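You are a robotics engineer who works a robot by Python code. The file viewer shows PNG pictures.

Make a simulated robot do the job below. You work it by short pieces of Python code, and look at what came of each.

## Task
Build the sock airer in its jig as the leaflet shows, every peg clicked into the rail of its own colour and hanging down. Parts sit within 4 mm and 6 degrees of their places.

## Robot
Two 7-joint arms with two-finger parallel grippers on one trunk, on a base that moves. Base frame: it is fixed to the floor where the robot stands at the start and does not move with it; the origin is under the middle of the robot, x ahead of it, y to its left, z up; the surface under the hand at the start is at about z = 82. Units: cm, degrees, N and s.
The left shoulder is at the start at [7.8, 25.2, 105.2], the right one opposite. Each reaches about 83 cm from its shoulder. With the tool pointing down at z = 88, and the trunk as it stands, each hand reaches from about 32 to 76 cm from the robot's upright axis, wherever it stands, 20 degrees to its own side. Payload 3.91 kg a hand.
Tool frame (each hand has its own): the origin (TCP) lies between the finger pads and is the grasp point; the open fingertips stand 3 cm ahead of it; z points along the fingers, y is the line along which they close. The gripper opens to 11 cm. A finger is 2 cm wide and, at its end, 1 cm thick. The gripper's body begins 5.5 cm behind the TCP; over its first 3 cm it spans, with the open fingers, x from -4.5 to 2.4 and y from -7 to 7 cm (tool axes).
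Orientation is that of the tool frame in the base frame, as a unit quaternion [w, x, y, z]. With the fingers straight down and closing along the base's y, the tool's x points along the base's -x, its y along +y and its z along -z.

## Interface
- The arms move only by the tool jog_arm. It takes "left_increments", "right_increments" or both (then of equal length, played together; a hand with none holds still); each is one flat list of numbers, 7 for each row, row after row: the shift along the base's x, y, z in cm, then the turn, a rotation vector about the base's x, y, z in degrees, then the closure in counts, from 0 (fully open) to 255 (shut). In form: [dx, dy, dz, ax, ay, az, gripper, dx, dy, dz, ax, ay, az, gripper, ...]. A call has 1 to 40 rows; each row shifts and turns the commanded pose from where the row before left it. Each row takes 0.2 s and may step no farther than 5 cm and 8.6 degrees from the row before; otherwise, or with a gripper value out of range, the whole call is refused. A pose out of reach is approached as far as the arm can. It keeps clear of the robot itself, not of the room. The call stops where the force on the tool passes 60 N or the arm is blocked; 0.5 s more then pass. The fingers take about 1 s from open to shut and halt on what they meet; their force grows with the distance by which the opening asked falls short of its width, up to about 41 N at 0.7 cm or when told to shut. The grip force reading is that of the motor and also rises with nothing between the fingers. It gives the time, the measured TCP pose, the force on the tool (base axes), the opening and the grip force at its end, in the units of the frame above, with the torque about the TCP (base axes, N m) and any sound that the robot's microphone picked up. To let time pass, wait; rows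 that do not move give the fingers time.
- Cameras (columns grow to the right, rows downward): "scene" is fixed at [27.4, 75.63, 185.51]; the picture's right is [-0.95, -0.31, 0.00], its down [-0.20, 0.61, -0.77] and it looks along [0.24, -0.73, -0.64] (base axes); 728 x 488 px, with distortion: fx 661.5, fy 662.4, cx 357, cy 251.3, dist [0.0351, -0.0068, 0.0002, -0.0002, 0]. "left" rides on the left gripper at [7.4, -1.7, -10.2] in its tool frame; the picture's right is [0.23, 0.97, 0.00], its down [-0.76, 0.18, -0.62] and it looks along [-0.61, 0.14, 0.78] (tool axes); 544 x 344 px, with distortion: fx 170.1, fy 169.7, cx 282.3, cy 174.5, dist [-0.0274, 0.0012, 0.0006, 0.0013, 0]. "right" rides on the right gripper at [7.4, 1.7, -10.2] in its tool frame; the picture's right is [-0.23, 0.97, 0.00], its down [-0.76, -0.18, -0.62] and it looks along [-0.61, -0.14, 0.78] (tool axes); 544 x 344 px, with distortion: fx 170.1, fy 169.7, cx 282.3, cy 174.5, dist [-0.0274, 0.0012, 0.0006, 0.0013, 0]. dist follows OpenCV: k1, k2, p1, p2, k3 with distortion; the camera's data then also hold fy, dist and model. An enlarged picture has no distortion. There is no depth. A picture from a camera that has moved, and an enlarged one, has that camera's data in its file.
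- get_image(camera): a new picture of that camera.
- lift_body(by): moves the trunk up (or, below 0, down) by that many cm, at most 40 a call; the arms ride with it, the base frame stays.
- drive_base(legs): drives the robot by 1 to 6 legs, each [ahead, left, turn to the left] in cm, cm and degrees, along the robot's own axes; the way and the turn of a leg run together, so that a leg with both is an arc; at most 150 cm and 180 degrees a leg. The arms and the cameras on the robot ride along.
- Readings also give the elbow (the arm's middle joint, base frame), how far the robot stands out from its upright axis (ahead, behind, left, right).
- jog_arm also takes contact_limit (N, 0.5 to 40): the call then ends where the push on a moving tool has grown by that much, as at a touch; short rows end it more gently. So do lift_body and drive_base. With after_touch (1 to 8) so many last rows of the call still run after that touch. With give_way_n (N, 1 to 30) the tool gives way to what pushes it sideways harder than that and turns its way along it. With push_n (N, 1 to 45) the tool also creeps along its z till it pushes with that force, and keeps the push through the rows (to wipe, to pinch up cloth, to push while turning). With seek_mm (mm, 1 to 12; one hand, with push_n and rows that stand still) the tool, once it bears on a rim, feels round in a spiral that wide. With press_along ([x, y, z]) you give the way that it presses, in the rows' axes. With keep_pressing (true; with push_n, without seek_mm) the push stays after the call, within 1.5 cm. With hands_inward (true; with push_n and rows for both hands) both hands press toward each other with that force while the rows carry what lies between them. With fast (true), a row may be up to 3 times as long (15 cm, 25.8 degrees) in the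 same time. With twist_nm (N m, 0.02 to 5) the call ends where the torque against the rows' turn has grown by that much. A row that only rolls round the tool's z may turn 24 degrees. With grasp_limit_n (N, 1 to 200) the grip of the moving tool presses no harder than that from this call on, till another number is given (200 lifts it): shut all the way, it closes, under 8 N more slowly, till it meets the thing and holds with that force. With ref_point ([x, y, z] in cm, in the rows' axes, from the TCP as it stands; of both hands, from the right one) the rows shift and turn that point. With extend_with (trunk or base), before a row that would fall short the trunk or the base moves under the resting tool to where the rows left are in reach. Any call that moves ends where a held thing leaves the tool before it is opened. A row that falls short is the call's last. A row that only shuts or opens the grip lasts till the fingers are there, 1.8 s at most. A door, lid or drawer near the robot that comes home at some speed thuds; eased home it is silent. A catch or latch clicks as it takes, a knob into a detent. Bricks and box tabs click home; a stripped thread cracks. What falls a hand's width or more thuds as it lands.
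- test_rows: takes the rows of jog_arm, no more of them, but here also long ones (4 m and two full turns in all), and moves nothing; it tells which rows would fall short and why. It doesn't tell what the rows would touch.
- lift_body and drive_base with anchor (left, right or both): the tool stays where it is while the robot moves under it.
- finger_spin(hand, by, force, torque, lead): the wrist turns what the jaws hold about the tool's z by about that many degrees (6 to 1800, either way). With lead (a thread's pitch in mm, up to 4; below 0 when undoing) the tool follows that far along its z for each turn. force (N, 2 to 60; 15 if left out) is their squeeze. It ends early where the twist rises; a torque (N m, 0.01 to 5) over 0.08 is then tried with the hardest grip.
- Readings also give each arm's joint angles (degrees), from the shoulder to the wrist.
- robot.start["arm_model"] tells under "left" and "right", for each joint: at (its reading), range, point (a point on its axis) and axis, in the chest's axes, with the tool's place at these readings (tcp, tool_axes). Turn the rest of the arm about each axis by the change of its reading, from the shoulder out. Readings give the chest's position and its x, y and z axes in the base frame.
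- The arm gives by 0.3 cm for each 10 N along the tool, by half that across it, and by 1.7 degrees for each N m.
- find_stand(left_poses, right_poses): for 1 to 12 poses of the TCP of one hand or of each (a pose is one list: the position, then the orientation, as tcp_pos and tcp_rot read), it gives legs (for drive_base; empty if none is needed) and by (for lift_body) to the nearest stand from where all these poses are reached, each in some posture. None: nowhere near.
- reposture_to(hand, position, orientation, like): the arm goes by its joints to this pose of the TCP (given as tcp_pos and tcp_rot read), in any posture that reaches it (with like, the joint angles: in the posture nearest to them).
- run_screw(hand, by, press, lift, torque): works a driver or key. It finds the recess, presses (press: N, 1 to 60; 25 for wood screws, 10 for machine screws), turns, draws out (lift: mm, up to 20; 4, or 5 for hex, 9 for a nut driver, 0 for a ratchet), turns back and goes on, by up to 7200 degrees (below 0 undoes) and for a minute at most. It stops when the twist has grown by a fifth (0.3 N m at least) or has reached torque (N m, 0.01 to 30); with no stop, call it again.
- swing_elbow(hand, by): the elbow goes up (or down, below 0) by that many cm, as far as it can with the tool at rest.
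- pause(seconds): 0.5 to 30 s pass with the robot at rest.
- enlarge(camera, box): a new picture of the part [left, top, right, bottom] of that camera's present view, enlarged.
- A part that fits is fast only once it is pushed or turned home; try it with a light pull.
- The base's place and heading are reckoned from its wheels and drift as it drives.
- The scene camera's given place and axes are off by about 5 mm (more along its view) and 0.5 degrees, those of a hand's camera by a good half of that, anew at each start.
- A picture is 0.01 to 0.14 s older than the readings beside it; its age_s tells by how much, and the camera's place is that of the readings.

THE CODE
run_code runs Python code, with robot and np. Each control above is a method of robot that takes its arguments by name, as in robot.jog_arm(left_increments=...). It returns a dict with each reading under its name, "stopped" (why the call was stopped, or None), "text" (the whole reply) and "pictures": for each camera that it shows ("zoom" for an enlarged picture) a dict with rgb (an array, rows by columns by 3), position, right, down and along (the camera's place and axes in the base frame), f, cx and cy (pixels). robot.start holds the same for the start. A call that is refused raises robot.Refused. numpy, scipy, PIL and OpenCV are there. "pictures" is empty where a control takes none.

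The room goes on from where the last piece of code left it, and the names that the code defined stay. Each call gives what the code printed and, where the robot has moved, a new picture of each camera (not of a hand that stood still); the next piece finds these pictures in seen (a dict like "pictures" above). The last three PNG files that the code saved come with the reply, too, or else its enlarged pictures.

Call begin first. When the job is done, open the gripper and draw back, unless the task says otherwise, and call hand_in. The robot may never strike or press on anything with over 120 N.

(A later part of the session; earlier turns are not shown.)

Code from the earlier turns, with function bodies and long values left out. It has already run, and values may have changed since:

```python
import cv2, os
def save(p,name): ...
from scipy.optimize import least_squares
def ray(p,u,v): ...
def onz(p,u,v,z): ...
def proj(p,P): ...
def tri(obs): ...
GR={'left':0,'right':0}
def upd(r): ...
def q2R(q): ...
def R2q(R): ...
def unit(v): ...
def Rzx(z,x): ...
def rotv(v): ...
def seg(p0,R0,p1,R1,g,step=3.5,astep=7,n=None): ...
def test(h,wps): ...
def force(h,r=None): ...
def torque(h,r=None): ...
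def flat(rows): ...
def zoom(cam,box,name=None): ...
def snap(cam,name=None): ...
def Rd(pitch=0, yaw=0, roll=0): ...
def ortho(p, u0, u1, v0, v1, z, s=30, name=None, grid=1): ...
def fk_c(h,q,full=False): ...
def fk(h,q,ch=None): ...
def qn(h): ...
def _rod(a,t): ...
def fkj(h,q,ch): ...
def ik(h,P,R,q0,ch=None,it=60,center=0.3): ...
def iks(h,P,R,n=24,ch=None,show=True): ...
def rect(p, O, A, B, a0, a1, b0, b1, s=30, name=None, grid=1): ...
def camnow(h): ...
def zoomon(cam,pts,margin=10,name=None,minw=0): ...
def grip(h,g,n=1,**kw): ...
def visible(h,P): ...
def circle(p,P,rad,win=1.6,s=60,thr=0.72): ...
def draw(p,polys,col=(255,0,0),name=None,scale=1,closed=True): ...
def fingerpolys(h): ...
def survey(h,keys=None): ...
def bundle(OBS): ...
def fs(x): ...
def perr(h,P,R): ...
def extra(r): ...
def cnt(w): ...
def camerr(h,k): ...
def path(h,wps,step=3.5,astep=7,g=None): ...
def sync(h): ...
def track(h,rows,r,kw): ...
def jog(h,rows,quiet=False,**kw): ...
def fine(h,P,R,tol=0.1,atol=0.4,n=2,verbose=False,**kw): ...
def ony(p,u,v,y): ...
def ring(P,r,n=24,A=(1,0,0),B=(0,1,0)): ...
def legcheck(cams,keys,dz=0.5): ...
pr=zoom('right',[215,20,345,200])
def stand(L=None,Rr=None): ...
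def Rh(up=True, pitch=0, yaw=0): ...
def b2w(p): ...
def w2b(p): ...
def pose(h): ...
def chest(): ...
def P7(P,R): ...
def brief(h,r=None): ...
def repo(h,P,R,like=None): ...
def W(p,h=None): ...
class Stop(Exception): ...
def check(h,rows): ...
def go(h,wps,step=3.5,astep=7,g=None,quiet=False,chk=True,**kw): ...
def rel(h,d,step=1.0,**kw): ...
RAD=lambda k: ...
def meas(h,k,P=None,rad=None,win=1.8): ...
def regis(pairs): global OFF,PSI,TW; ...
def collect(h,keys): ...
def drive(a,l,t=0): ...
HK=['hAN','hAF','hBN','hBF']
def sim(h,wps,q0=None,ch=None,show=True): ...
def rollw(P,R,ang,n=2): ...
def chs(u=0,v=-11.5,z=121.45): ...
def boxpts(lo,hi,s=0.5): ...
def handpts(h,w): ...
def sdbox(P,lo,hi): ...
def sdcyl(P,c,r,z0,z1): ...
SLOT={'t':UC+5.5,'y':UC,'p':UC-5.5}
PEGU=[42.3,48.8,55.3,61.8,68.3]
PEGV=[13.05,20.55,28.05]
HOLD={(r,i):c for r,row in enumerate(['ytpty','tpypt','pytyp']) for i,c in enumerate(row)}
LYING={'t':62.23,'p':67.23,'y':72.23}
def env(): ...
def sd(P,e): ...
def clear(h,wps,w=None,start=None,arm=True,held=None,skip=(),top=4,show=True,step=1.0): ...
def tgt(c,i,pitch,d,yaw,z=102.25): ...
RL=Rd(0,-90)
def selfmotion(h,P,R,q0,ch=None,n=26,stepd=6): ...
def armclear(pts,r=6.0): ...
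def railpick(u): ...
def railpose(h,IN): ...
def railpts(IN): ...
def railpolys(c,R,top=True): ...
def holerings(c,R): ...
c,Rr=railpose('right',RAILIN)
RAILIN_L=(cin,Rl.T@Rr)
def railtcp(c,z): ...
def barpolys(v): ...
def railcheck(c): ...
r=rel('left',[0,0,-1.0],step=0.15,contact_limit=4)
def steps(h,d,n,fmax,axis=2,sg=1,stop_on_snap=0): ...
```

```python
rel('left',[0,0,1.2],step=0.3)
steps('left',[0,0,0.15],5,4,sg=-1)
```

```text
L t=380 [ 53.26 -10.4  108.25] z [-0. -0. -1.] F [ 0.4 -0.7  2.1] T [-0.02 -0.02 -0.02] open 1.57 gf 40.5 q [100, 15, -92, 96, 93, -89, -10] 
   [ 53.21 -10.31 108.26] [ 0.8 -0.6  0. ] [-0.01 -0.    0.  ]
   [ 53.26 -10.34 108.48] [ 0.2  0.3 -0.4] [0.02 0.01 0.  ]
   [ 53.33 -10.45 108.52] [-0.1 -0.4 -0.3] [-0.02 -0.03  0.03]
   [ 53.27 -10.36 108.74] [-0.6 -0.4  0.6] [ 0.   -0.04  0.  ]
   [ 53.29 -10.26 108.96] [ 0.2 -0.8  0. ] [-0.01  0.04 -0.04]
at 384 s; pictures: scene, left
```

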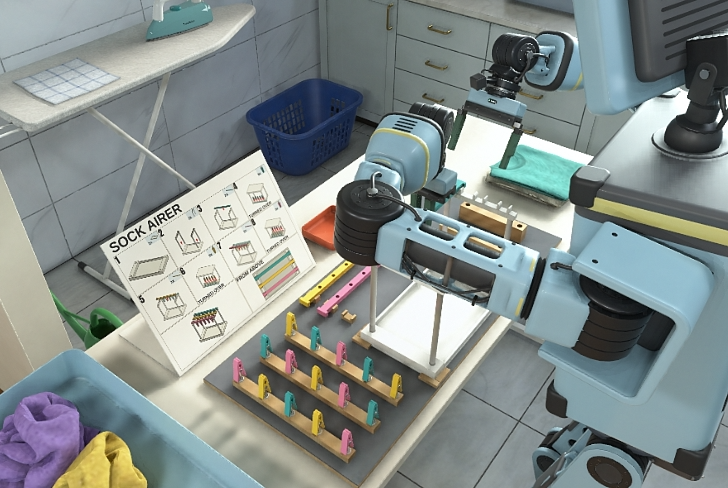

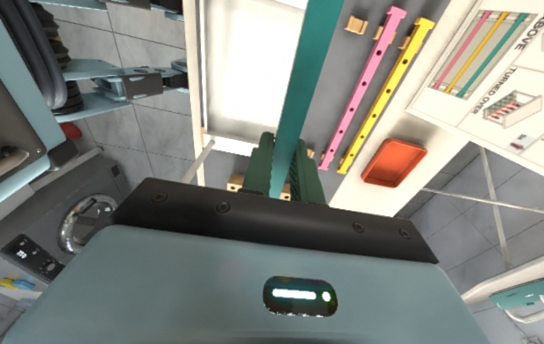

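```python
r=rel('left',[0,-0.08,-0.95],step=0.15,contact_limit=3)
print(railpose('left',RAILIN_L)[0])
grip('left',cnt(3.2),n=2);sync('left')
rel('left',[0,0,8],step=2)
MOUNTED={'t'};LYING.pop('t')
go('left',[([53,-2,117],rotv([25,0,0])@RL)],g=0)
upd(robot.pause(seconds=0.6))
ims=[]
for cam,v in(('left',3),('right',-24)):
    p=zoomon(cam,[[SLOT['t'],v,107]],0,minw=90)
    ims.append(ortho(p,SLOT['t']-2.5,SLOT['t']+2.5,v-2.5,v+2.5,107.6,90,grid=0.5))
save(np.hstack(ims),'a.png')
```

```text
>> stopped in row 6 (left hand): the force on the tool changed by as much as was asked; the commanded pose now lies on the row's line, as far along as the tool got
L t=386 [ 53.32 -10.42 108.34] z [-0. -0. -1.] F [ 0.2 -0.2 -0.7] T [-0.03 -0.03  0.03] open 1.57 gf 41.5 q [101, 15, -92, 95, 94, -88, -10] stopped in row 6 (left hand): the force on the tool changed by as much as was asked; the commanded pose now lies on the row's line, as far along as the tool got
[ 53.31 -10.33 107.11]
L t=387 [ 53.31 -10.41 108.34] z [-0. -0. -1.] F [-0.8 -0.1  0.8] T [-0.01 -0.03 -0.02] open 3.16 gf 0.1 q [101, 15, -92, 95, 94, -88, -10] 
L t=388 [ 53.39 -10.36 116.33] z [-0. -0. -1.] F [ 0.1  0.7 -0.1] T [-0.01 -0.03  0.  ] open 3.16 gf 0.1 q [107, 15, -86, 93, 100, -95, -11] 
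L t=389 [ 52.89  -1.94 116.84] z [-0.01  0.42 -0.91] F [-1.1 -0.5 -0.4] T [0.   0.   0.01] open 11.0 gf 0.0 q [120, 14, -104, 94, 106, -105, -15]
at 390 s; pictures: scene, left, a.png
```

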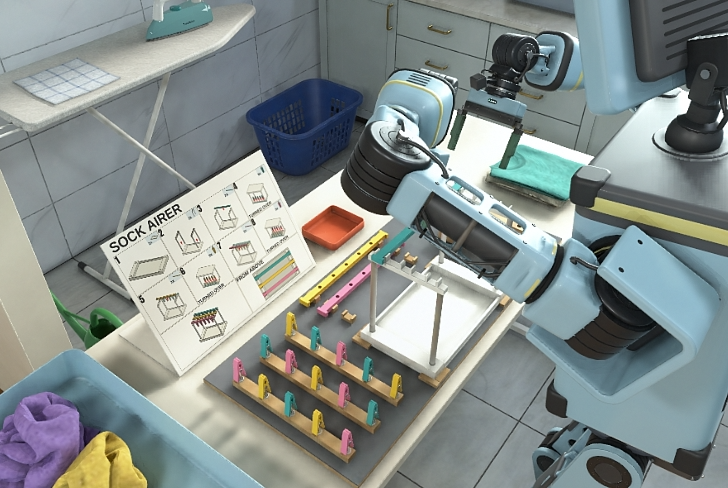

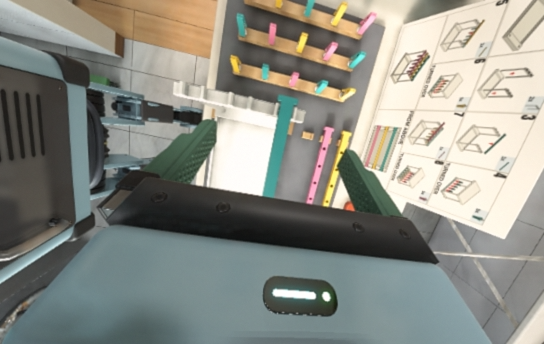

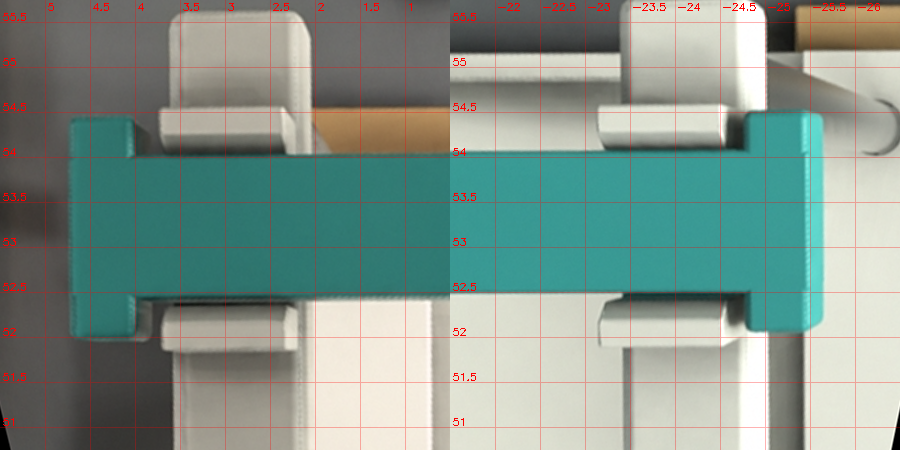

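```python
w=[([52,14,122],Rd(0,-90)),([62,14,108],Rh(True,-45))]
clear('left',w,11);go('left',w)
upd(robot.pause(seconds=0.6))
pl=snap('left')
A=np.array([0,-1,0.]);O=np.array([80.6,14,82.3])
for i,(b) in enumerate([[150,0,290,110],[280,0,420,120],[200,50,340,150]]): zoom('left',b,'a%d.png'%i)
```

```text
clear: finger-railt 7.7@0
L t=394 [ 62.08  14.05 107.96] z [ 0.7  -0.   -0.71] F [-0.1  0.5  0. ] T [-0.02  0.   -0.01] open 11.0 gf 0.0 q [111, 55, -116, 121, 43, -60, -97]
at 395 s; pictures: scene, left, a0.png, a1.png, a2.png
```

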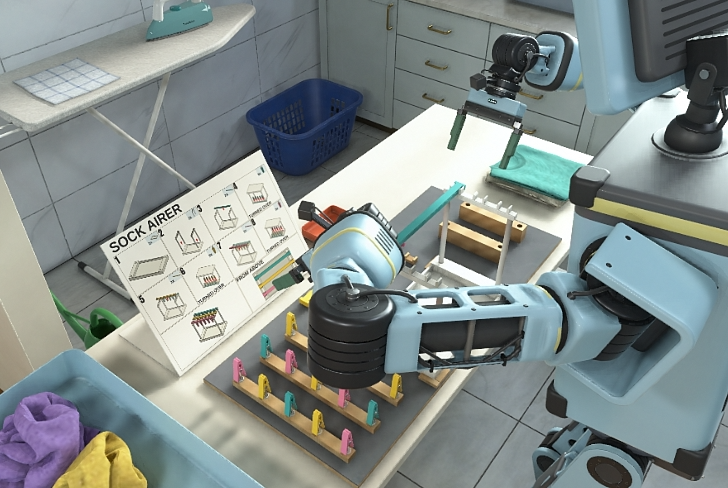

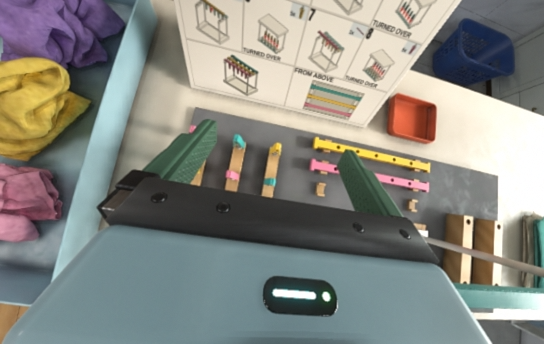

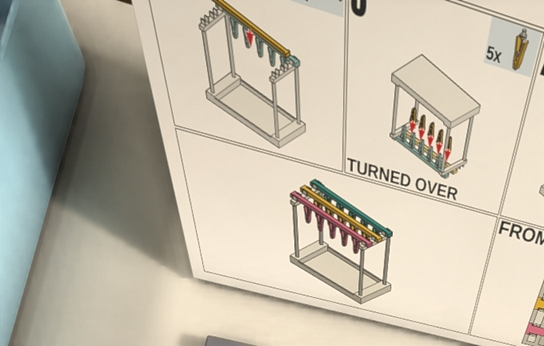

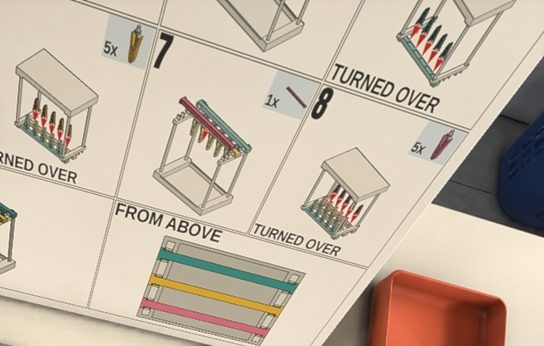

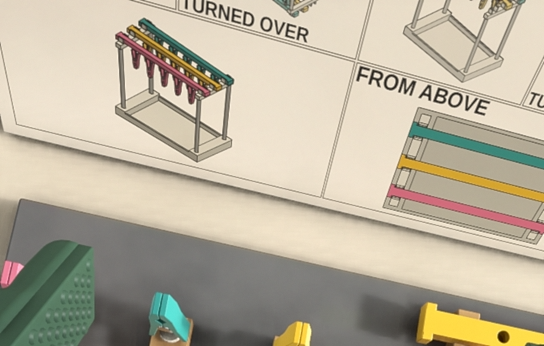

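```python
go('left',[([68,20,100],Rh(True,-30))])
upd(robot.pause(seconds=0.6))
pl=snap('left')
X=onz(W(seen['left'],'left'),0,0,0) if False else None
zoomon('left',[[82.5,19,87.5]],0,minw=110,name='a.png')
w=[([55,21,108],Rh(True,-55))];go('left',w)
go('right',[([56,-42,118],Rd(0,0))])
drive(-12,0)
```

```text
L t=396 [67.88 20.01 99.91] z [ 0.87 -0.   -0.49] F [ 0.7 -0.1  0. ] T [0.01 0.03 0.02] open 11.0 gf 0.1 q [93, 57, -114, 106, 6, -46, -82] 
L t=398 [ 55.05  21.06 108.18] z [ 0.58 -0.   -0.82] F [-0.   0.3  1.1] T [ 0.   -0.01  0.  ] open 11.0 gf 0.0 q [119, 72, -119, 129, 58, -62, -113] 
R t=401 [ 56.05 -42.27 118.09] z [-0.    0.01 -1.  ] F [-0.1  0.2 -0.1] T [0.01 0.   0.01] open 10.98 gf 0.1 q [102, 54, -77, 101, -84, 106, -132] 
[-4.41, -10.78, -18.8] None [ -0.76 -11.77   0.  ] -0.06503894148650247
at 403 s; pictures: scene, right, left, a.png
```

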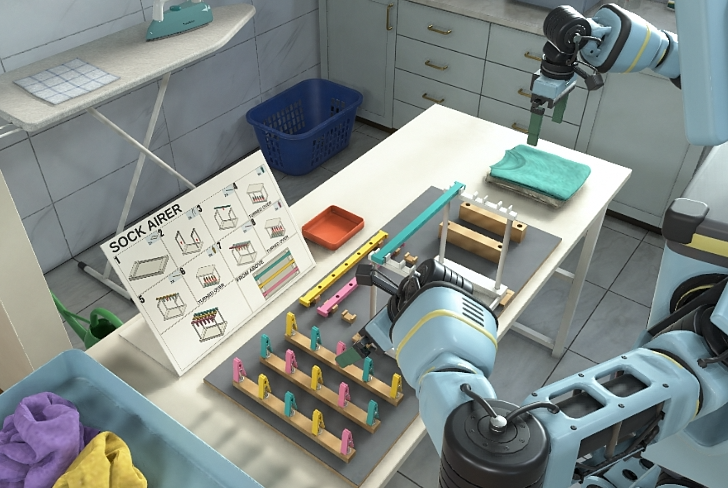

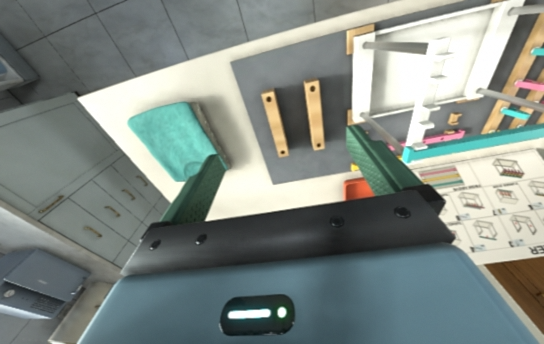

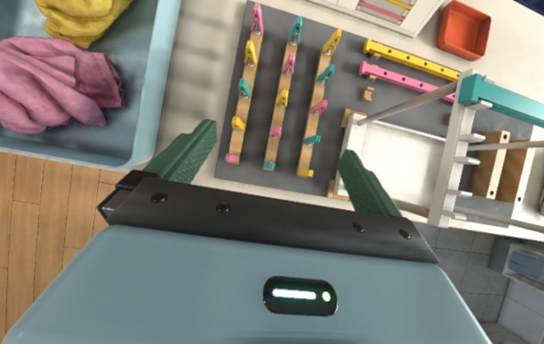

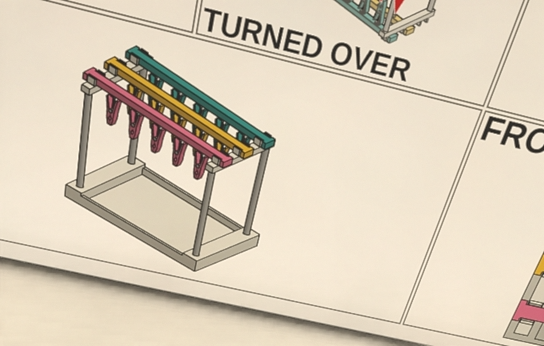

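```python
def reregis():
    prs=[]
    for P,R in [([50,-40,112],Rd(0,0)),([53,-41,104],Rd(0,0))]:
        go('right',[(P,R)],quiet=True,g=0);prs+=collect('right',HK+[c+'%d'%i for c in LYING for i in(3,4)])
    prs+=collect('left',[c+'%d'%i for c in LYING for i in(0,1,2)])
    regis(prs)
reregis()
VR=-10.38
w=[([50,-38,116],Rd(0,0)),([SLOT['t'],VR,116],Rd(0,0)),([SLOT['t'],VR,111.5],Rd(0,0))]
clear('right',w,0.1);go('right',w,g=255)
r=rel('right',[0,0,-1.6],step=0.2,contact_limit=3)
```

```text
regis n=17 yaw 0.37 shift at features [ 0.12 -0.05] rms 0.115 max 0.26
clear: finger-railt 1.0@2
R t=411 [ 53.28 -10.71 111.37] z [ 0. -0. -1.] F [ 0.8 -0.1 -0.2] T [-0.01 -0.03  0.02] open 0.01 gf 31.6 q [99, 0, -84, 54, -92, 96, -125] 
   >> stopped in row 8 (right hand): the force on the tool changed by as much as was asked; the commanded pose now lies on the row's line, as far along as the tool got
R t=413 [ 53.43 -10.6  110.43] z [ 0. -0. -1.] F [ 0.2 -0.8  0. ] T [-0.02 -0.01  0.  ] open 0.01 gf 31.5 q [98, -1, -84, 54, -93, 95, -125] stopped in row 8 (right hand): the force on the tool changed by as much as was asked; the commanded pose now lies on the row's line, as far along as the tool got
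at 413 s; pictures: scene, right, 898_zoom.png, 899_zoom.png, 900_zoom.png
```

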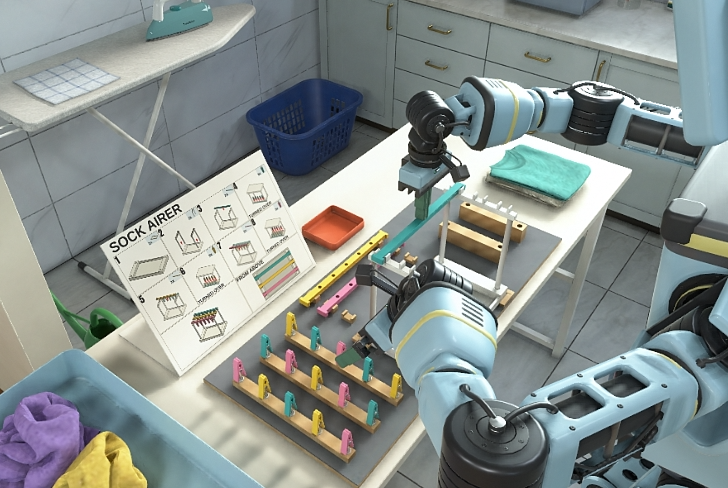

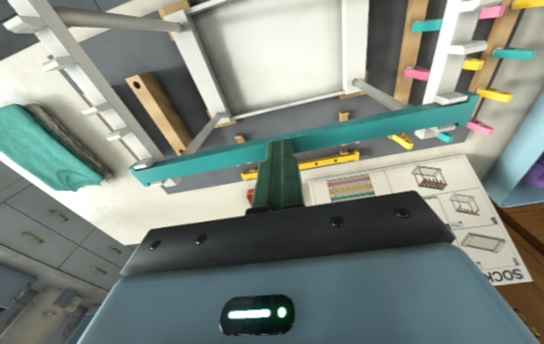

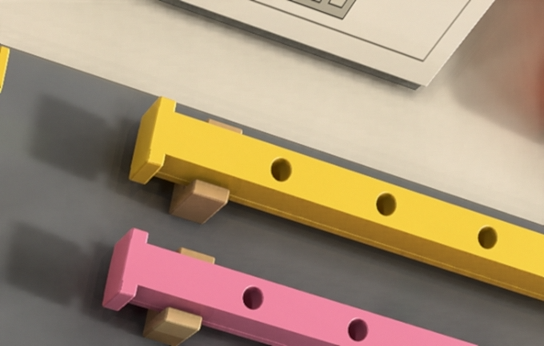

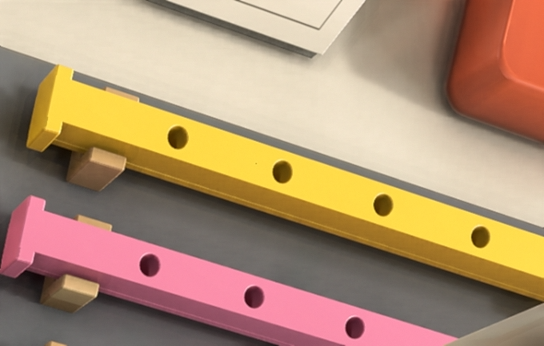

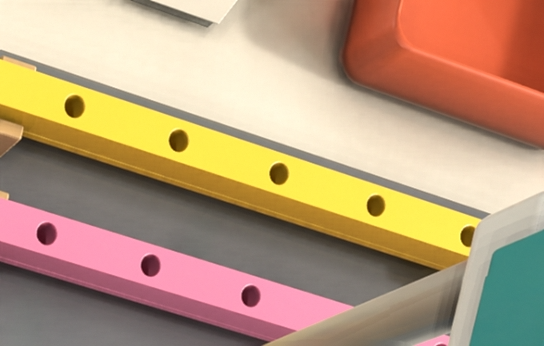

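```python
def hold(f=15):
    for i in range(6):
        upd(robot.pause(seconds=0.5));F=force('right')[2]
        if F>f-2: break
        jog('right',[[0,0,-min(0.5,max(0.12,(f-F)/24)),0,0,0,GR['right']],[0]*6+[GR['right']]],quiet=True)
    brief('right')
hold(15)
ZG=88.55
Rs=Rh(True,-15);Gs=np.array([42.3,20.55,ZG])
w=[([42,20.55,98],Rh(True,-30)),(Gs-5*Rs[:,2]+[0,0,1],Rs)]
clear('left',w,3.2);go('left',w,g=cnt(3.2),step=2.5,astep=5)
upd(robot.pause(seconds=0.6))
PEGPROF=np.array([[-.33,5.65],[-.7,4.3],[-.75,2.85],[-1.15,.5],[1.15,.5],[.75,2.85],[.7,4.3],[.33,5.65]])
def pegpolys(B,R=np.eye(3)):
    # B: underside of the collar; R columns: thickness, width, up (stud to tip)
    out=[[B+R@np.array([s,a,b]) for a,b in PEGPROF] for s in(-0.58,0.58)]
    return [np.array(o) for o in out]+[ring(B,0.68,A=R[:,0],B=R[:,1]),ring(B+R@[-0.65,0,2.83],0.36,A=R[:,1],B=R[:,2])]
B0=np.array([42.3,20.55,84.7])
p=zoomon('left',[B0+[0,0,3]],0,minw=110);draw(p,pegpolys(B0),name='a.png',scale=1.6)
p=zoomon('scene',[B0+[0,0,3]],0,minw=120);draw(p,pegpolys(B0),name='b.png',scale=1.3);
```

```text
R t=416 [ 53.41 -10.59 110.4 ] z [ 0.01 -0.   -1.  ] F [ 0.6 -1.7 16.7] T [-0.07  0.01  0.04] open 0.01 gf 31.4 q [98, -1, -84, 54, -93, 95, -125] 
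clear: finger-peg10 1.1@1, finger-pegw10 2.6@1, finger-strip1 4.4@1, finger-board 6.0@1
L t=419 [37.39 20.62 91.29] z [ 0.97  0.   -0.26] F [ 0.5 -0.7 -0.4] T [ 0.01  0.03 -0.03] open 3.22 gf 0.1 q [68, 66, -122, 122, -47, -71, -55]
at 419 s; pictures: scene, left, a.png, b.png
```

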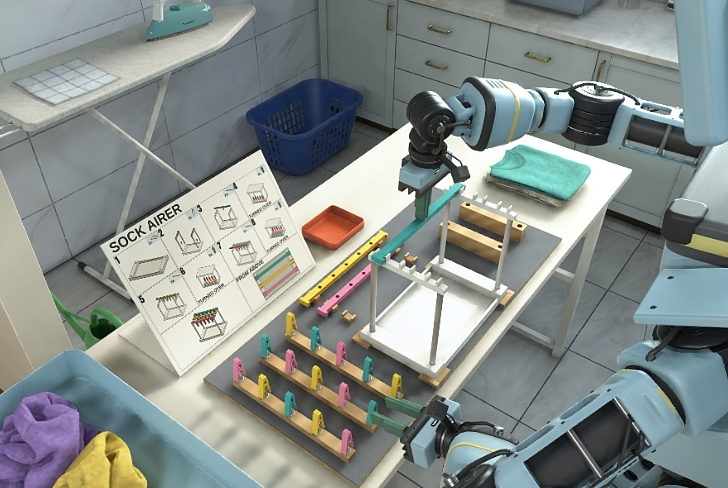

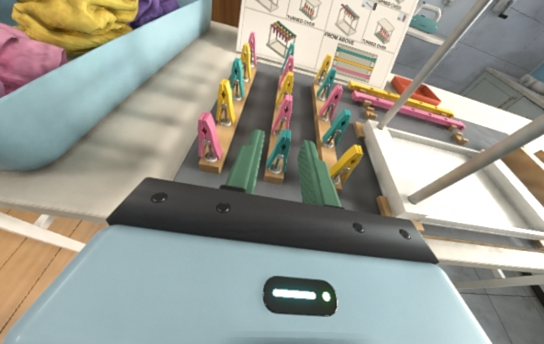

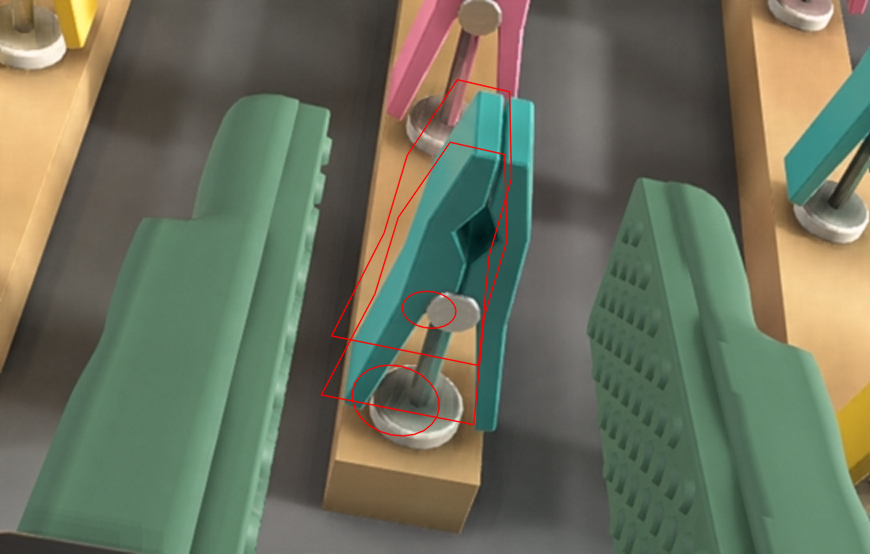

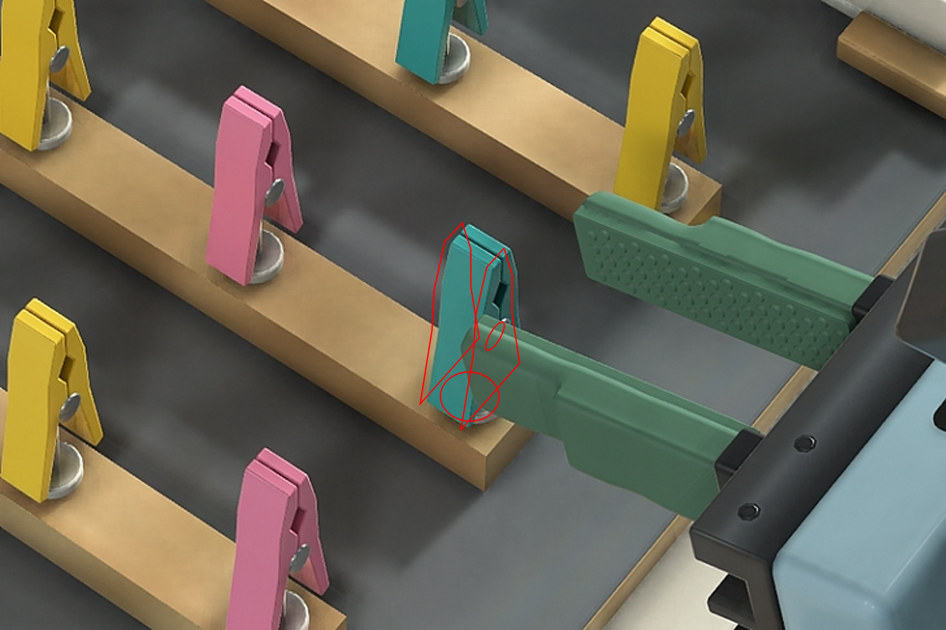

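```python
from scipy.ndimage import map_coordinates
def discfit(p,D,A=(0,-1,0),Bv=(0,0,1),rad=0.36,win=1.2,s=70,dbg=None):
    rgb=rect(p,D,A,Bv,-win,win,-win,win,s,grid=0).astype(float)
    rgb=cv2.GaussianBlur(rgb,(0,0),1.3)
    mx=rgb.max(2);im=(mx-rgb.min(2))/(mx+8)*255   # saturation: the disc is grey
    n=int(1.5*rad*s);yy,xx=np.mgrid[-n:n+1,-n:n+1];rr=np.hypot(xx,yy)/s
    k=np.where(rr<rad*.9,-1./(rr<rad*.9).sum(),0)+np.where((rr>rad*1.15)&(rr<rad*1.5),1./((rr>rad*1.15)&(rr<rad*1.5)).sum(),0)
    f=cv2.filter2D(im,-1,k);m=int(1.3*rad*s);f[:m]=-99;f[-m:]=-99;f[:,:m]=-99;f[:,-m:]=-99
    cy,cx=np.unravel_index(f.argmax(),f.shape);c=np.array([cx,cy],float)
    for it in range(2):
        th=np.linspace(0,2*np.pi,48,endpoint=False);rs=np.linspace(.6*rad*s,1.4*rad*s,50)
        pr=map_coordinates(im,[c[1]+np.outer(np.sin(th),rs),c[0]+np.outer(np.cos(th),rs)],order=1,mode='nearest')
        g=np.gradient(pr,axis=1);j=g.argmax(1);ok=g.max(1)>0.35*np.percentile(g.max(1),75)
        E=np.stack([c[0]+np.cos(th)*rs[j],c[1]+np.sin(th)*rs[j]],1)[ok]
        o=least_squares(lambda x:np.hypot(*(E-x[:2]).T)-x[2],[c[0],c[1],rad*s],loss='cauchy',f_scale=1.0);c=o.x[:2]
    res=np.median(np.abs(o.fun))/s
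    X=np.array(D)+np.array(A)*((c[0]+.5)/s-win)+np.array(Bv)*(win-(c[1]+.5)/s)
    if dbg is not None:
        d=np.ascontiguousarray(rgb.astype(np.uint8));cv2.circle(d,(int(c[0]*16),int(c[1]*16)),int(o.x[2]*16),(255,0,0),1,cv2.LINE_AA,4);dbg.append(d)
    return X,o.x[2]/s,res,f.max()
DOBS={};dbg=[]
def discs(keys,D0=lambda r,i:np.array([PEGU[i]-0.75,PEGV[r]-0.25,87.5])):
    upd(robot.pause(seconds=0.6))
    for r,i in keys:
        D=D0(r,i)
        if not visible('left',D): continue
        p=zoomon('left',[D],0,minw=90);X,rad,res,con=discfit(p,D,dbg=dbg)
        print((r,i),X,round(rad,2),round(res,3),round(con))
        if res<0.025 and con>30 and 0.3<rad<0.42: DOBS.setdefault((r,i),[]).append((p,*proj(p,X)[0]))
KK=[(1,0),(1,1),(0,0),(2,0),(1,2)]
discs(KK)
for P,R in [([33,20.55,91],Rh(True,-10)),([38,20.55,95],Rh(True,-35)),([37,26,93],Rh(True,-20,-20))]:
    go('left',[(P,R)],quiet=True,step=2,astep=5);discs(KK)
for k,o in DOBS.items():
    if len(o)>1: print(k,len(o),tri(o))
dbg+= [dbg[0]*0]*(-len(dbg)%5);save(np.vstack([np.hstack(dbg[i:i+5]) for i in range(0,len(dbg),5)]),'a.png')
```

```text
(1, 0) [41.55 20.23 87.7 ] 0.37 0.007 74
(1, 1) [48.05 20.3  87.67] 0.37 0.003 40
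(0, 0) [41.55 12.77 87.77] 0.38 0.012 140
(2, 0) [41.55 27.77 87.57] 0.38 0.007 66
(1, 2) [54.55 20.34 87.68] 0.37 0.006 83
(1, 0) [41.55 20.19 87.63] 0.37 0.006 90
(1, 1) [48.05 20.25 87.63] 0.37 0.006 54
(0, 0) [41.55 12.65 87.68] 0.37 0.006 150
(2, 0) [41.55 27.78 87.54] 0.38 0.008 62
(1, 2) [54.55 20.18 87.59] 0.45 0.015 46
(1, 0) [41.55 20.17 87.71] 0.36 0.016 68
(1, 1) [48.05 20.24 87.68] 0.38 0.011 26
(0, 0) [41.55 12.7  87.83] 0.36 0.013 109
(2, 0) [41.55 27.72 87.41] 0.42 0.023 66
(1, 2) [54.55 20.31 87.67] 0.37 0.012 83
(1, 0) [41.55 19.48 87.18] 0.29 0.057 20
(1, 1) [48.05 20.15 87.68] 0.38 0.008 72
(0, 0) [41.55 12.55 87.74] 0.39 0.016 137
(2, 0) [41.55 26.41 87.99] 0.48 0.016 14
(1, 2) [54.55 20.23 87.69] 0.37 0.009 122
(1, 0) 3 (array([41.61, 20.19, 87.61]), [0.04, 0.01, 0.03])
(1, 1) 3 (array([47.88, 20.27, 87.77]), [0.05, 0.05, 0.06])
(0, 0) 4 (array([41.55, 12.67, 87.75]), [0.08, 0.05, 0.03, 0.09])
(2, 0) 3 (array([41.48, 27.72, 87.61]), [0.04, 0.04, 0.06])
(1, 2) 3 (array([54.38, 20.33, 87.8 ]), [0.04, 0.03, 0.03])
at 427 s; pictures: scene, left, a.png
```

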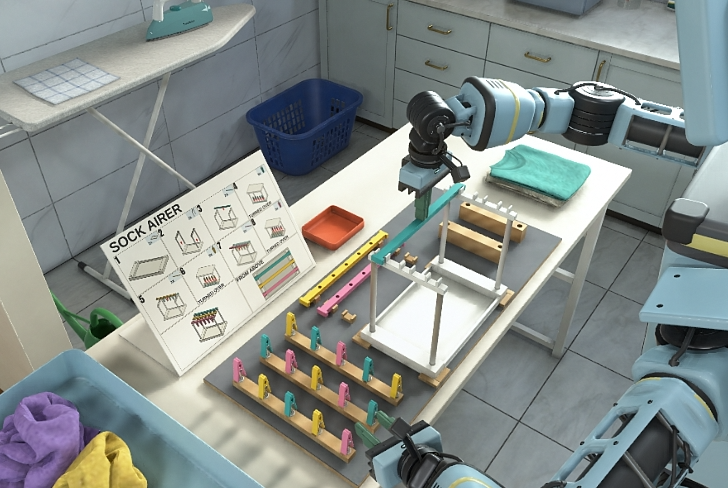

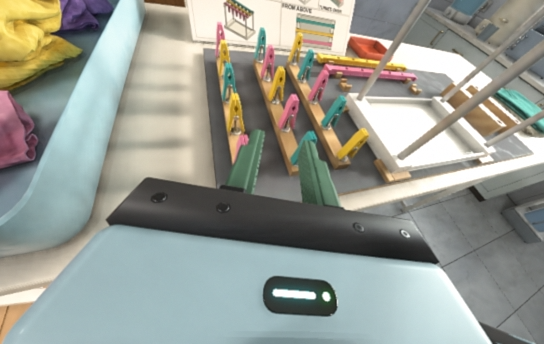

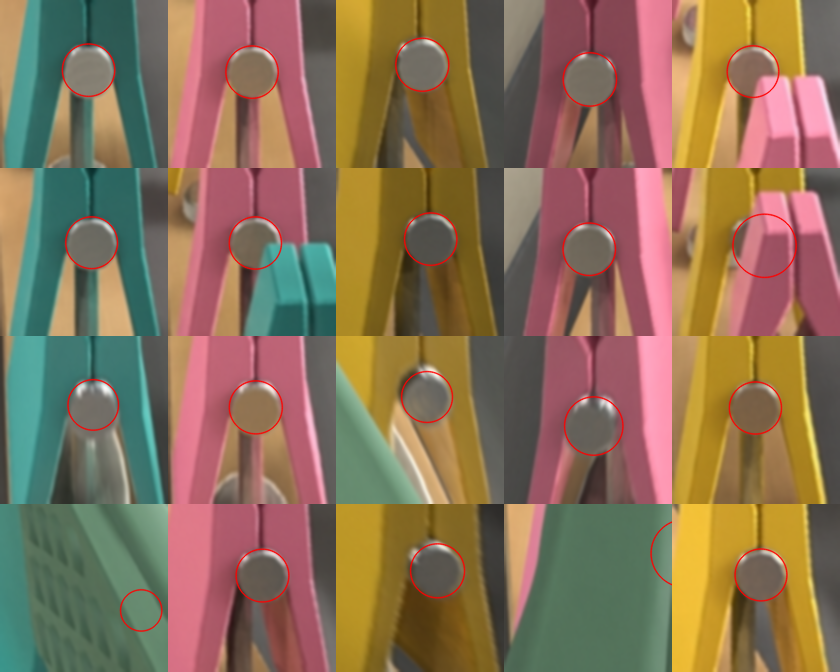

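```python
PEGU=[42.17+6.5*i for i in range(5)];PEGV=[12.7,20.2,27.72];ZG=88.65;ZD=87.67
def regrip(r,i,pitch,d,dv=0):
    R=Rh(True,-pitch);G=np.array([PEGU[i],PEGV[r]+dv,ZG]);return G-d*R[:,2],R
P,R=regrip(1,0,15,0.2)
w=[([37,20.2,93],R),(P-4.5*R[:,2],R),(P,R)]
clear('left',w,3.2,skip=('peg10','pegw10'))
go('left',w[:2],step=2,astep=5,quiet=True);go('left',w[2:],step=0.8,contact_limit=3);fine('left',P,R,verbose=True)
B0=np.array([PEGU[0],PEGV[1],84.82])
p=zoomon('left',[B0+[0,0,3]],0,minw=110);a=draw(p,pegpolys(B0))
grip('left',255,n=3)
p=zoomon('left',[B0+[0,0,3]],0,minw=110);b=draw(p,pegpolys(B0));save(np.hstack([a,b]),'a.png')
```

```text
clear: finger-peg20 1.5@0, finger-strip1 2.2@2, motor-board 2.7@2, finger-peg11 3.0@2
L t=430 [41.84 20.14 88.52] z [ 0.97  0.   -0.26] F [-0.  -1.2  0.3] T [-0.01 -0.   -0.01] open 3.22 gf 0.0 q [64, 60, -116, 111, -44, -66, -53] 
  end [-0.04  0.05  0.07] [ 0.1   0.1  -0.15]
L t=433 [42.02 20.32 88.89] z [ 0.97  0.   -0.26] F [0.1 0.8 2.4] T [ 0.05 -0.03  0.  ] open 1.55 gf 41.4 q [64, 60, -116, 112, -44, -66, -53]
at 433 s; pictures: scene, left, a.png
```

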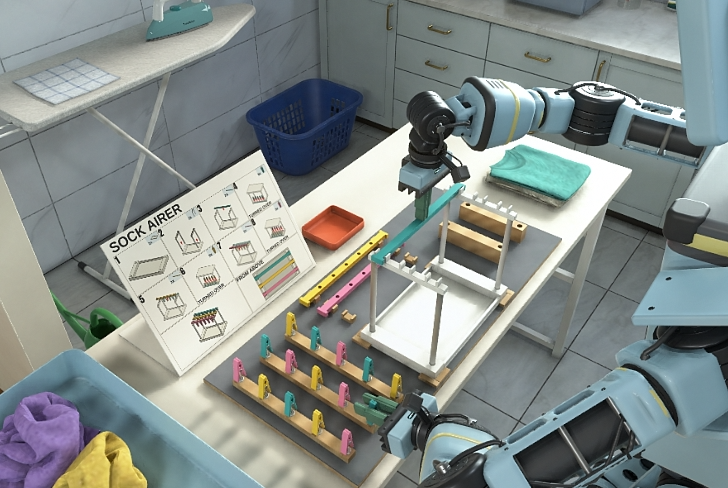

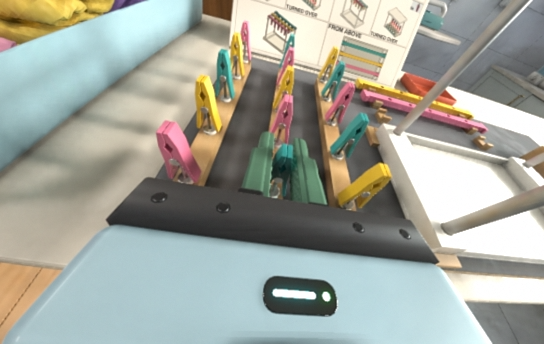

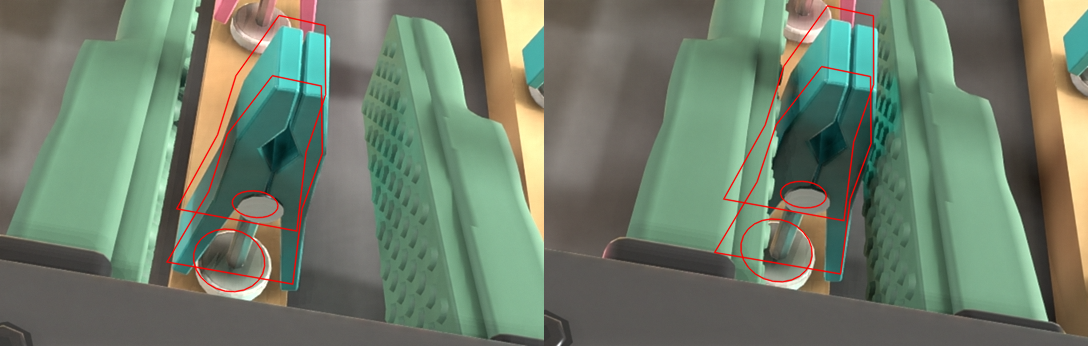

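```python
def inhand(B):
    t,R=pose('left');return [R.T@(B-t),R.T@np.eye(3)]
PIN=inhand(B0);print(PIN[0]);PIN[0][1]=0
def pegnow():
    t,R=pose('left');return t+R@PIN[0],R@PIN[1]
rel('left',[0,0,2],step=0.4,contact_limit=6)
rel('left',[0,0,4],step=1)
upd(robot.pause(seconds=0.6))
B,Rp=pegnow();p=zoomon('left',[B+[0,0,3]],0,minw=110);a=draw(p,pegpolys(B,Rp),name='a.png')
ps=zoomon('scene',[B+[0,0,0]],0,minw=120);draw(ps,pegpolys(B,Rp),name='b.png',scale=1.3)
print(circle(ps,B0,0.43,win=1.2))
```

```text
[-3.9   0.13  1.18]
L t=434 [42.05 20.26 90.74] z [ 0.97 -0.   -0.26] F [-0.5 -0.1 -0.1] T [0.   0.   0.02] open 1.55 gf 40.8 q [68, 63, -117, 115, -42, -66, -55] 
L t=435 [42.04 20.09 94.77] z [ 0.97 -0.   -0.26] F [ 0.2  0.1 -0.7] T [ 0.03 -0.02 -0.02] open 1.55 gf 40.9 q [71, 67, -115, 122, -38, -65, -61] 
(array([42.08, 20.63, 84.82]), np.float64(0.474615091985568), np.float64(0.004408419609043033), np.float64(0.6279766037644273))
at 436 s; pictures: scene, left, a.png, b.png
```

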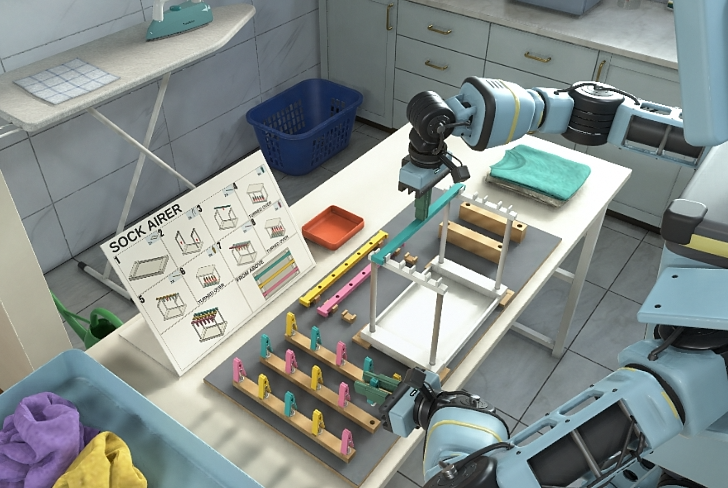

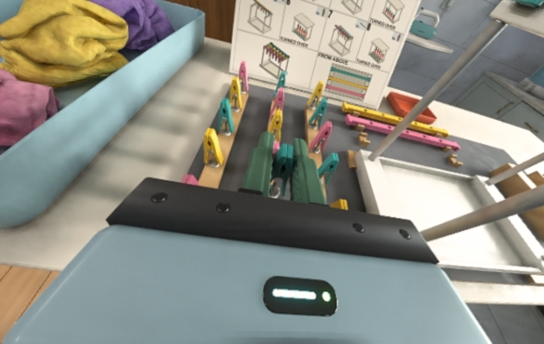

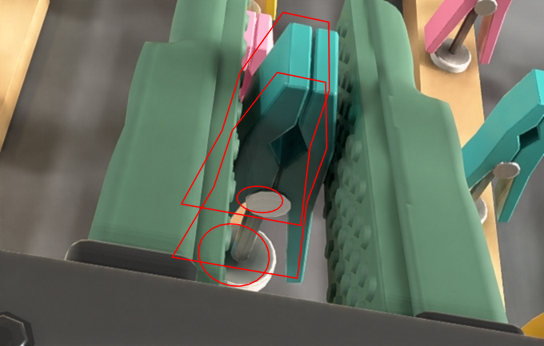

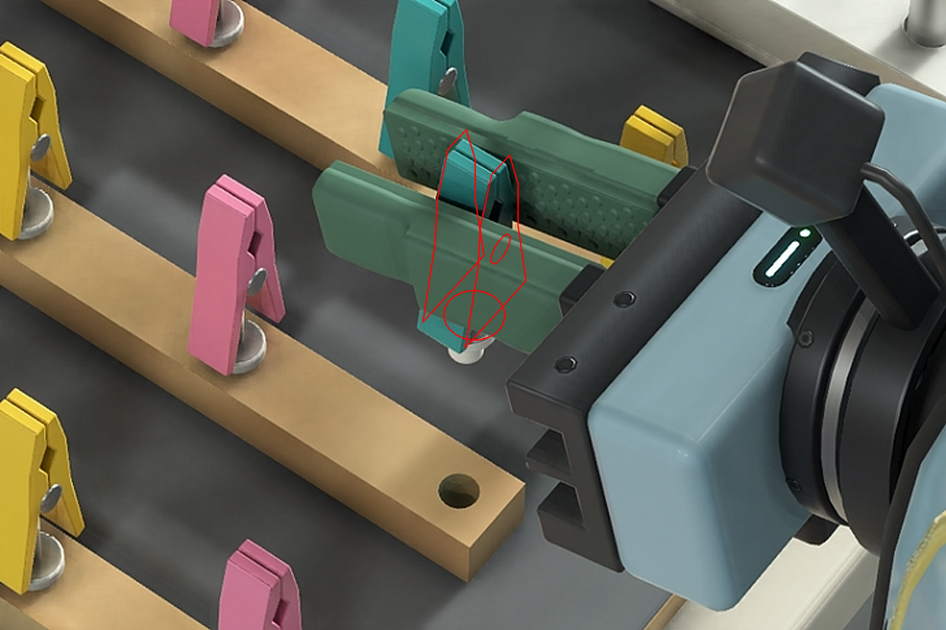

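```python
def pegtool(B,yaw=0):
    R=rotv([0,0,yaw])@rotv([180,0,0])@PIN[1].T
    return np.array(B,float)-R@PIN[0],R
def pegpts(): return PIN[0]+np.vstack([boxpts([-.6,-1.15,0],[.6,1.15,2.8]),boxpts([-.6,-.75,2.8],[.6,.75,5.6]),boxpts([-.4,-.4,-.9],[.4,.4,0])])@PIN[1].T
PF=np.array([43,20.5,104.])
def flip_in():
    w=[(PF,Rh(True,0))]+rollw(PF,Rh(True,0),-180)+[([34.5,13,101],Rh(False,0,-30)),([34.5,-3,100.5],Rh(False,0,-30))]
    return w
w=flip_in()+[([39,VR,100.5],Rh(False,5,0)),pegtool([49.2,VR,104.5])]
c=clear('left',w,held=pegpts());assert c>0.8
go('left',w[:3],step=3,astep=8);go('left',w[3:],step=2.5,astep=5)
upd(robot.pause(seconds=0.6));brief('right')
B,Rp=pegnow();print(B,Rp)
def studpolys(B,Rp,L=0.85): return [ring(B,0.68,A=Rp[:,0],B=Rp[:,1]),ring(B-L*Rp[:,2],0.38,A=Rp[:,0],B=Rp[:,1])]
pr=zoomon('right',[B],0,minw=90);a=draw(pr,studpolys(B,Rp),name='a.png')
ps=zoomon('scene',[B],0,minw=120);draw(ps,pegpolys(B,Rp)+studpolys(B,Rp),name='b.png')
pl=zoom('left',[170,100,400,230],'c.png')
```

```text
clear: held-peg10 -0.6@0, finger-legNL 2.0@4, cam-rimN 2.4@6, held-pegw10 2.7@0
Traceback (most recent call last):
  File "code74", line 10, in <module>
    c=clear('left',w,held=pegpts());assert c>0.8
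                                           ^^^^^
AssertionError
at 436 s; pictures: none, as the robot has not moved
```

```python
HOLD.pop((1,0))
c=clear('left',w,held=pegpts());assert c>0.8
go('left',w[:3],step=3,astep=8);go('left',w[3:],step=2.5,astep=5)
upd(robot.pause(seconds=0.6));brief('right')
B,Rp=pegnow();print(B,Rp)
def studpolys(B,Rp,L=0.85): return [ring(B,0.68,A=Rp[:,0],B=Rp[:,1]),ring(B-L*Rp[:,2],0.38,A=Rp[:,0],B=Rp[:,1])]
pr=zoomon('right',[B],0,minw=90);a=draw(pr,studpolys(B,Rp),name='a.png')
ps=zoomon('scene',[B],0,minw=120);draw(ps,pegpolys(B,Rp)+studpolys(B,Rp),name='b.png')
pl=zoom('left',[170,100,400,230],'c.png')
```

```text
clear: finger-legNL 2.0@4, cam-rimN 2.4@6, held-railt 2.9@6, held-barL 3.0@4
L t=442 [ 43.05  20.49 104.03] z [1.   0.01 0.  ] F [ 0.5 -0.  -1.1] T [ 0.02 -0.03  0.01] open 1.55 gf 41.2 q [57, 72, -92, 128, -48, -65, 116] 
L t=448 [ 48.96 -10.35 100.69] z [0.97 0.   0.25] F [-0.1 -0.8  0.4] T [0.03 0.   0.01] open 1.55 gf 40.8 q [51, 15, -87, 91, -62, -81, 100] 
R t=448 [ 53.28 -10.5  110.56] z [ 0.01  0.   -1.  ] F [-1.2 -1.2 14.6] T [ 0.01  0.04 -0.02] open 0.01 gf 31.4 q [98, -1, -84, 54, -93, 95, -125] 
[ 49.09 -10.37 104.73] [[ 1.  0. -0.]
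 [ 0. -1.  0.]
 [-0. -0. -1.]]
at 448 s; pictures: scene, left, a.png, b.png, c.png
```

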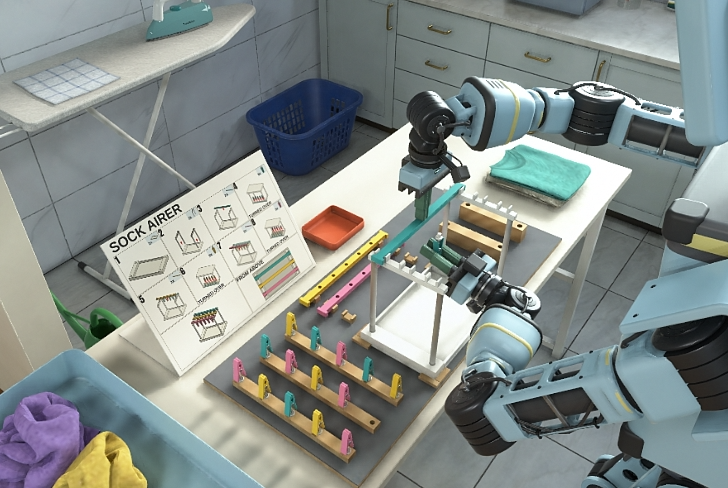

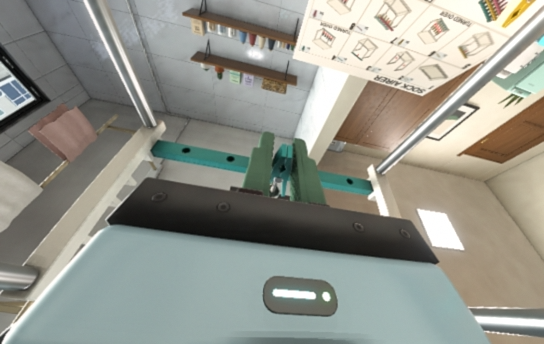

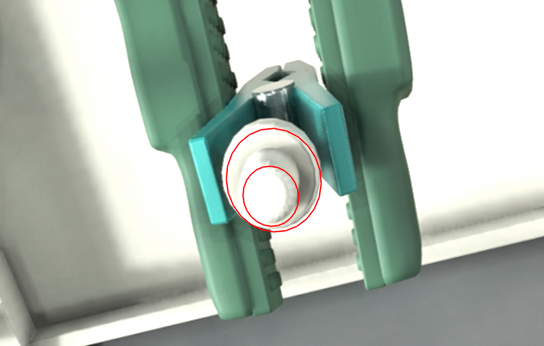

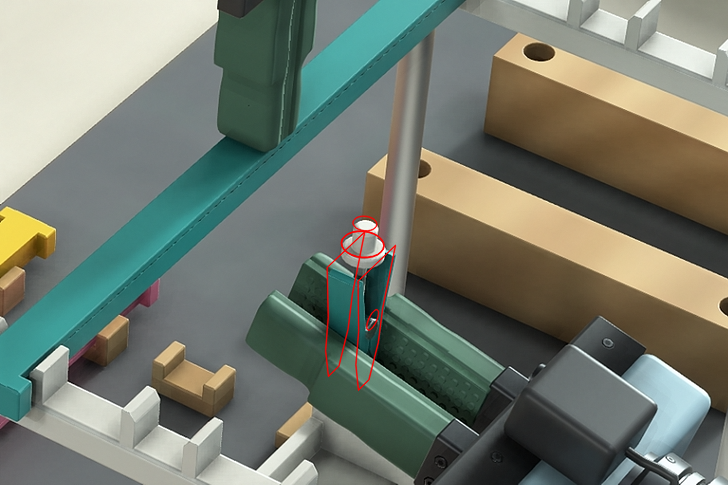

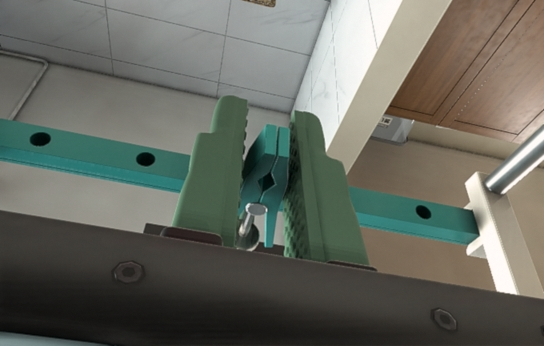

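```python
ZU=106.15
def holes(c,idx=range(5),dbg=None):
    out={}
    for i in idx:
        P=np.array([SLOT[c],VR+4.8*(2-i),ZU])
        if not visible('left',P): continue
        p=zoomon('left',[P],0,minw=90);X,r,res,con=circle(p,P,0.43,win=1.2)
        ok=res<0.03 and abs(r/0.43-1)<0.15 and con>0.25
        if dbg is not None: dbg.append(rect(p,P,[1,0,0],[0,1,0],-1.2,1.2,-1.2,1.2,70,grid=0));print('   hole',i,(X-P)[:2],round(r,2),round(res,3),round(con,2),ok)
        if ok: out[i]=(X,p['position'])
    return out
def visible(h,P):
    c=camnow(h);u,v=proj(c,P)[0]
    if (np.array(P)-c['position'])@c['along']<3: return False
    lim=178+(u-150)*0.155 if h=='left' else 222-(u-140)*0.12
    return 14<u<530 and 12<v<lim-8
dbg=[];H1=holes('t',dbg=dbg)
go('left',[pegtool([52,VR,104.5])],step=1,quiet=True);upd(robot.pause(seconds=0.6))
H2=holes('t',dbg=dbg);print(pegnow()[0])
for i in H1:
    if i in H2:
        A=np.zeros((3,3));b=np.zeros(3)
        for X,o in(H1[i],H2[i]): d=unit(X-o);M=np.eye(3)-np.outer(d,d);A+=M;b+=M@o
        print(i,np.linalg.solve(A,b))
save(np.hstack(dbg),'a.png')
```

```text
hole 0 [-0.22 -0.05] 0.43 0.005 0.7 True
   hole 1 [0.38 0.33] 0.36 0.115 0.03 False
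   hole 2 [0.27 0.11] 0.29 0.13 0.32 False
   hole 3 [-0.18  0.11] 0.43 0.005 0.68 True
   hole 4 [-0.17  0.19] 0.43 0.006 0.74 True
[ 52.01 -10.23 104.51]
at 450 s; pictures: scene, left, a.png
```

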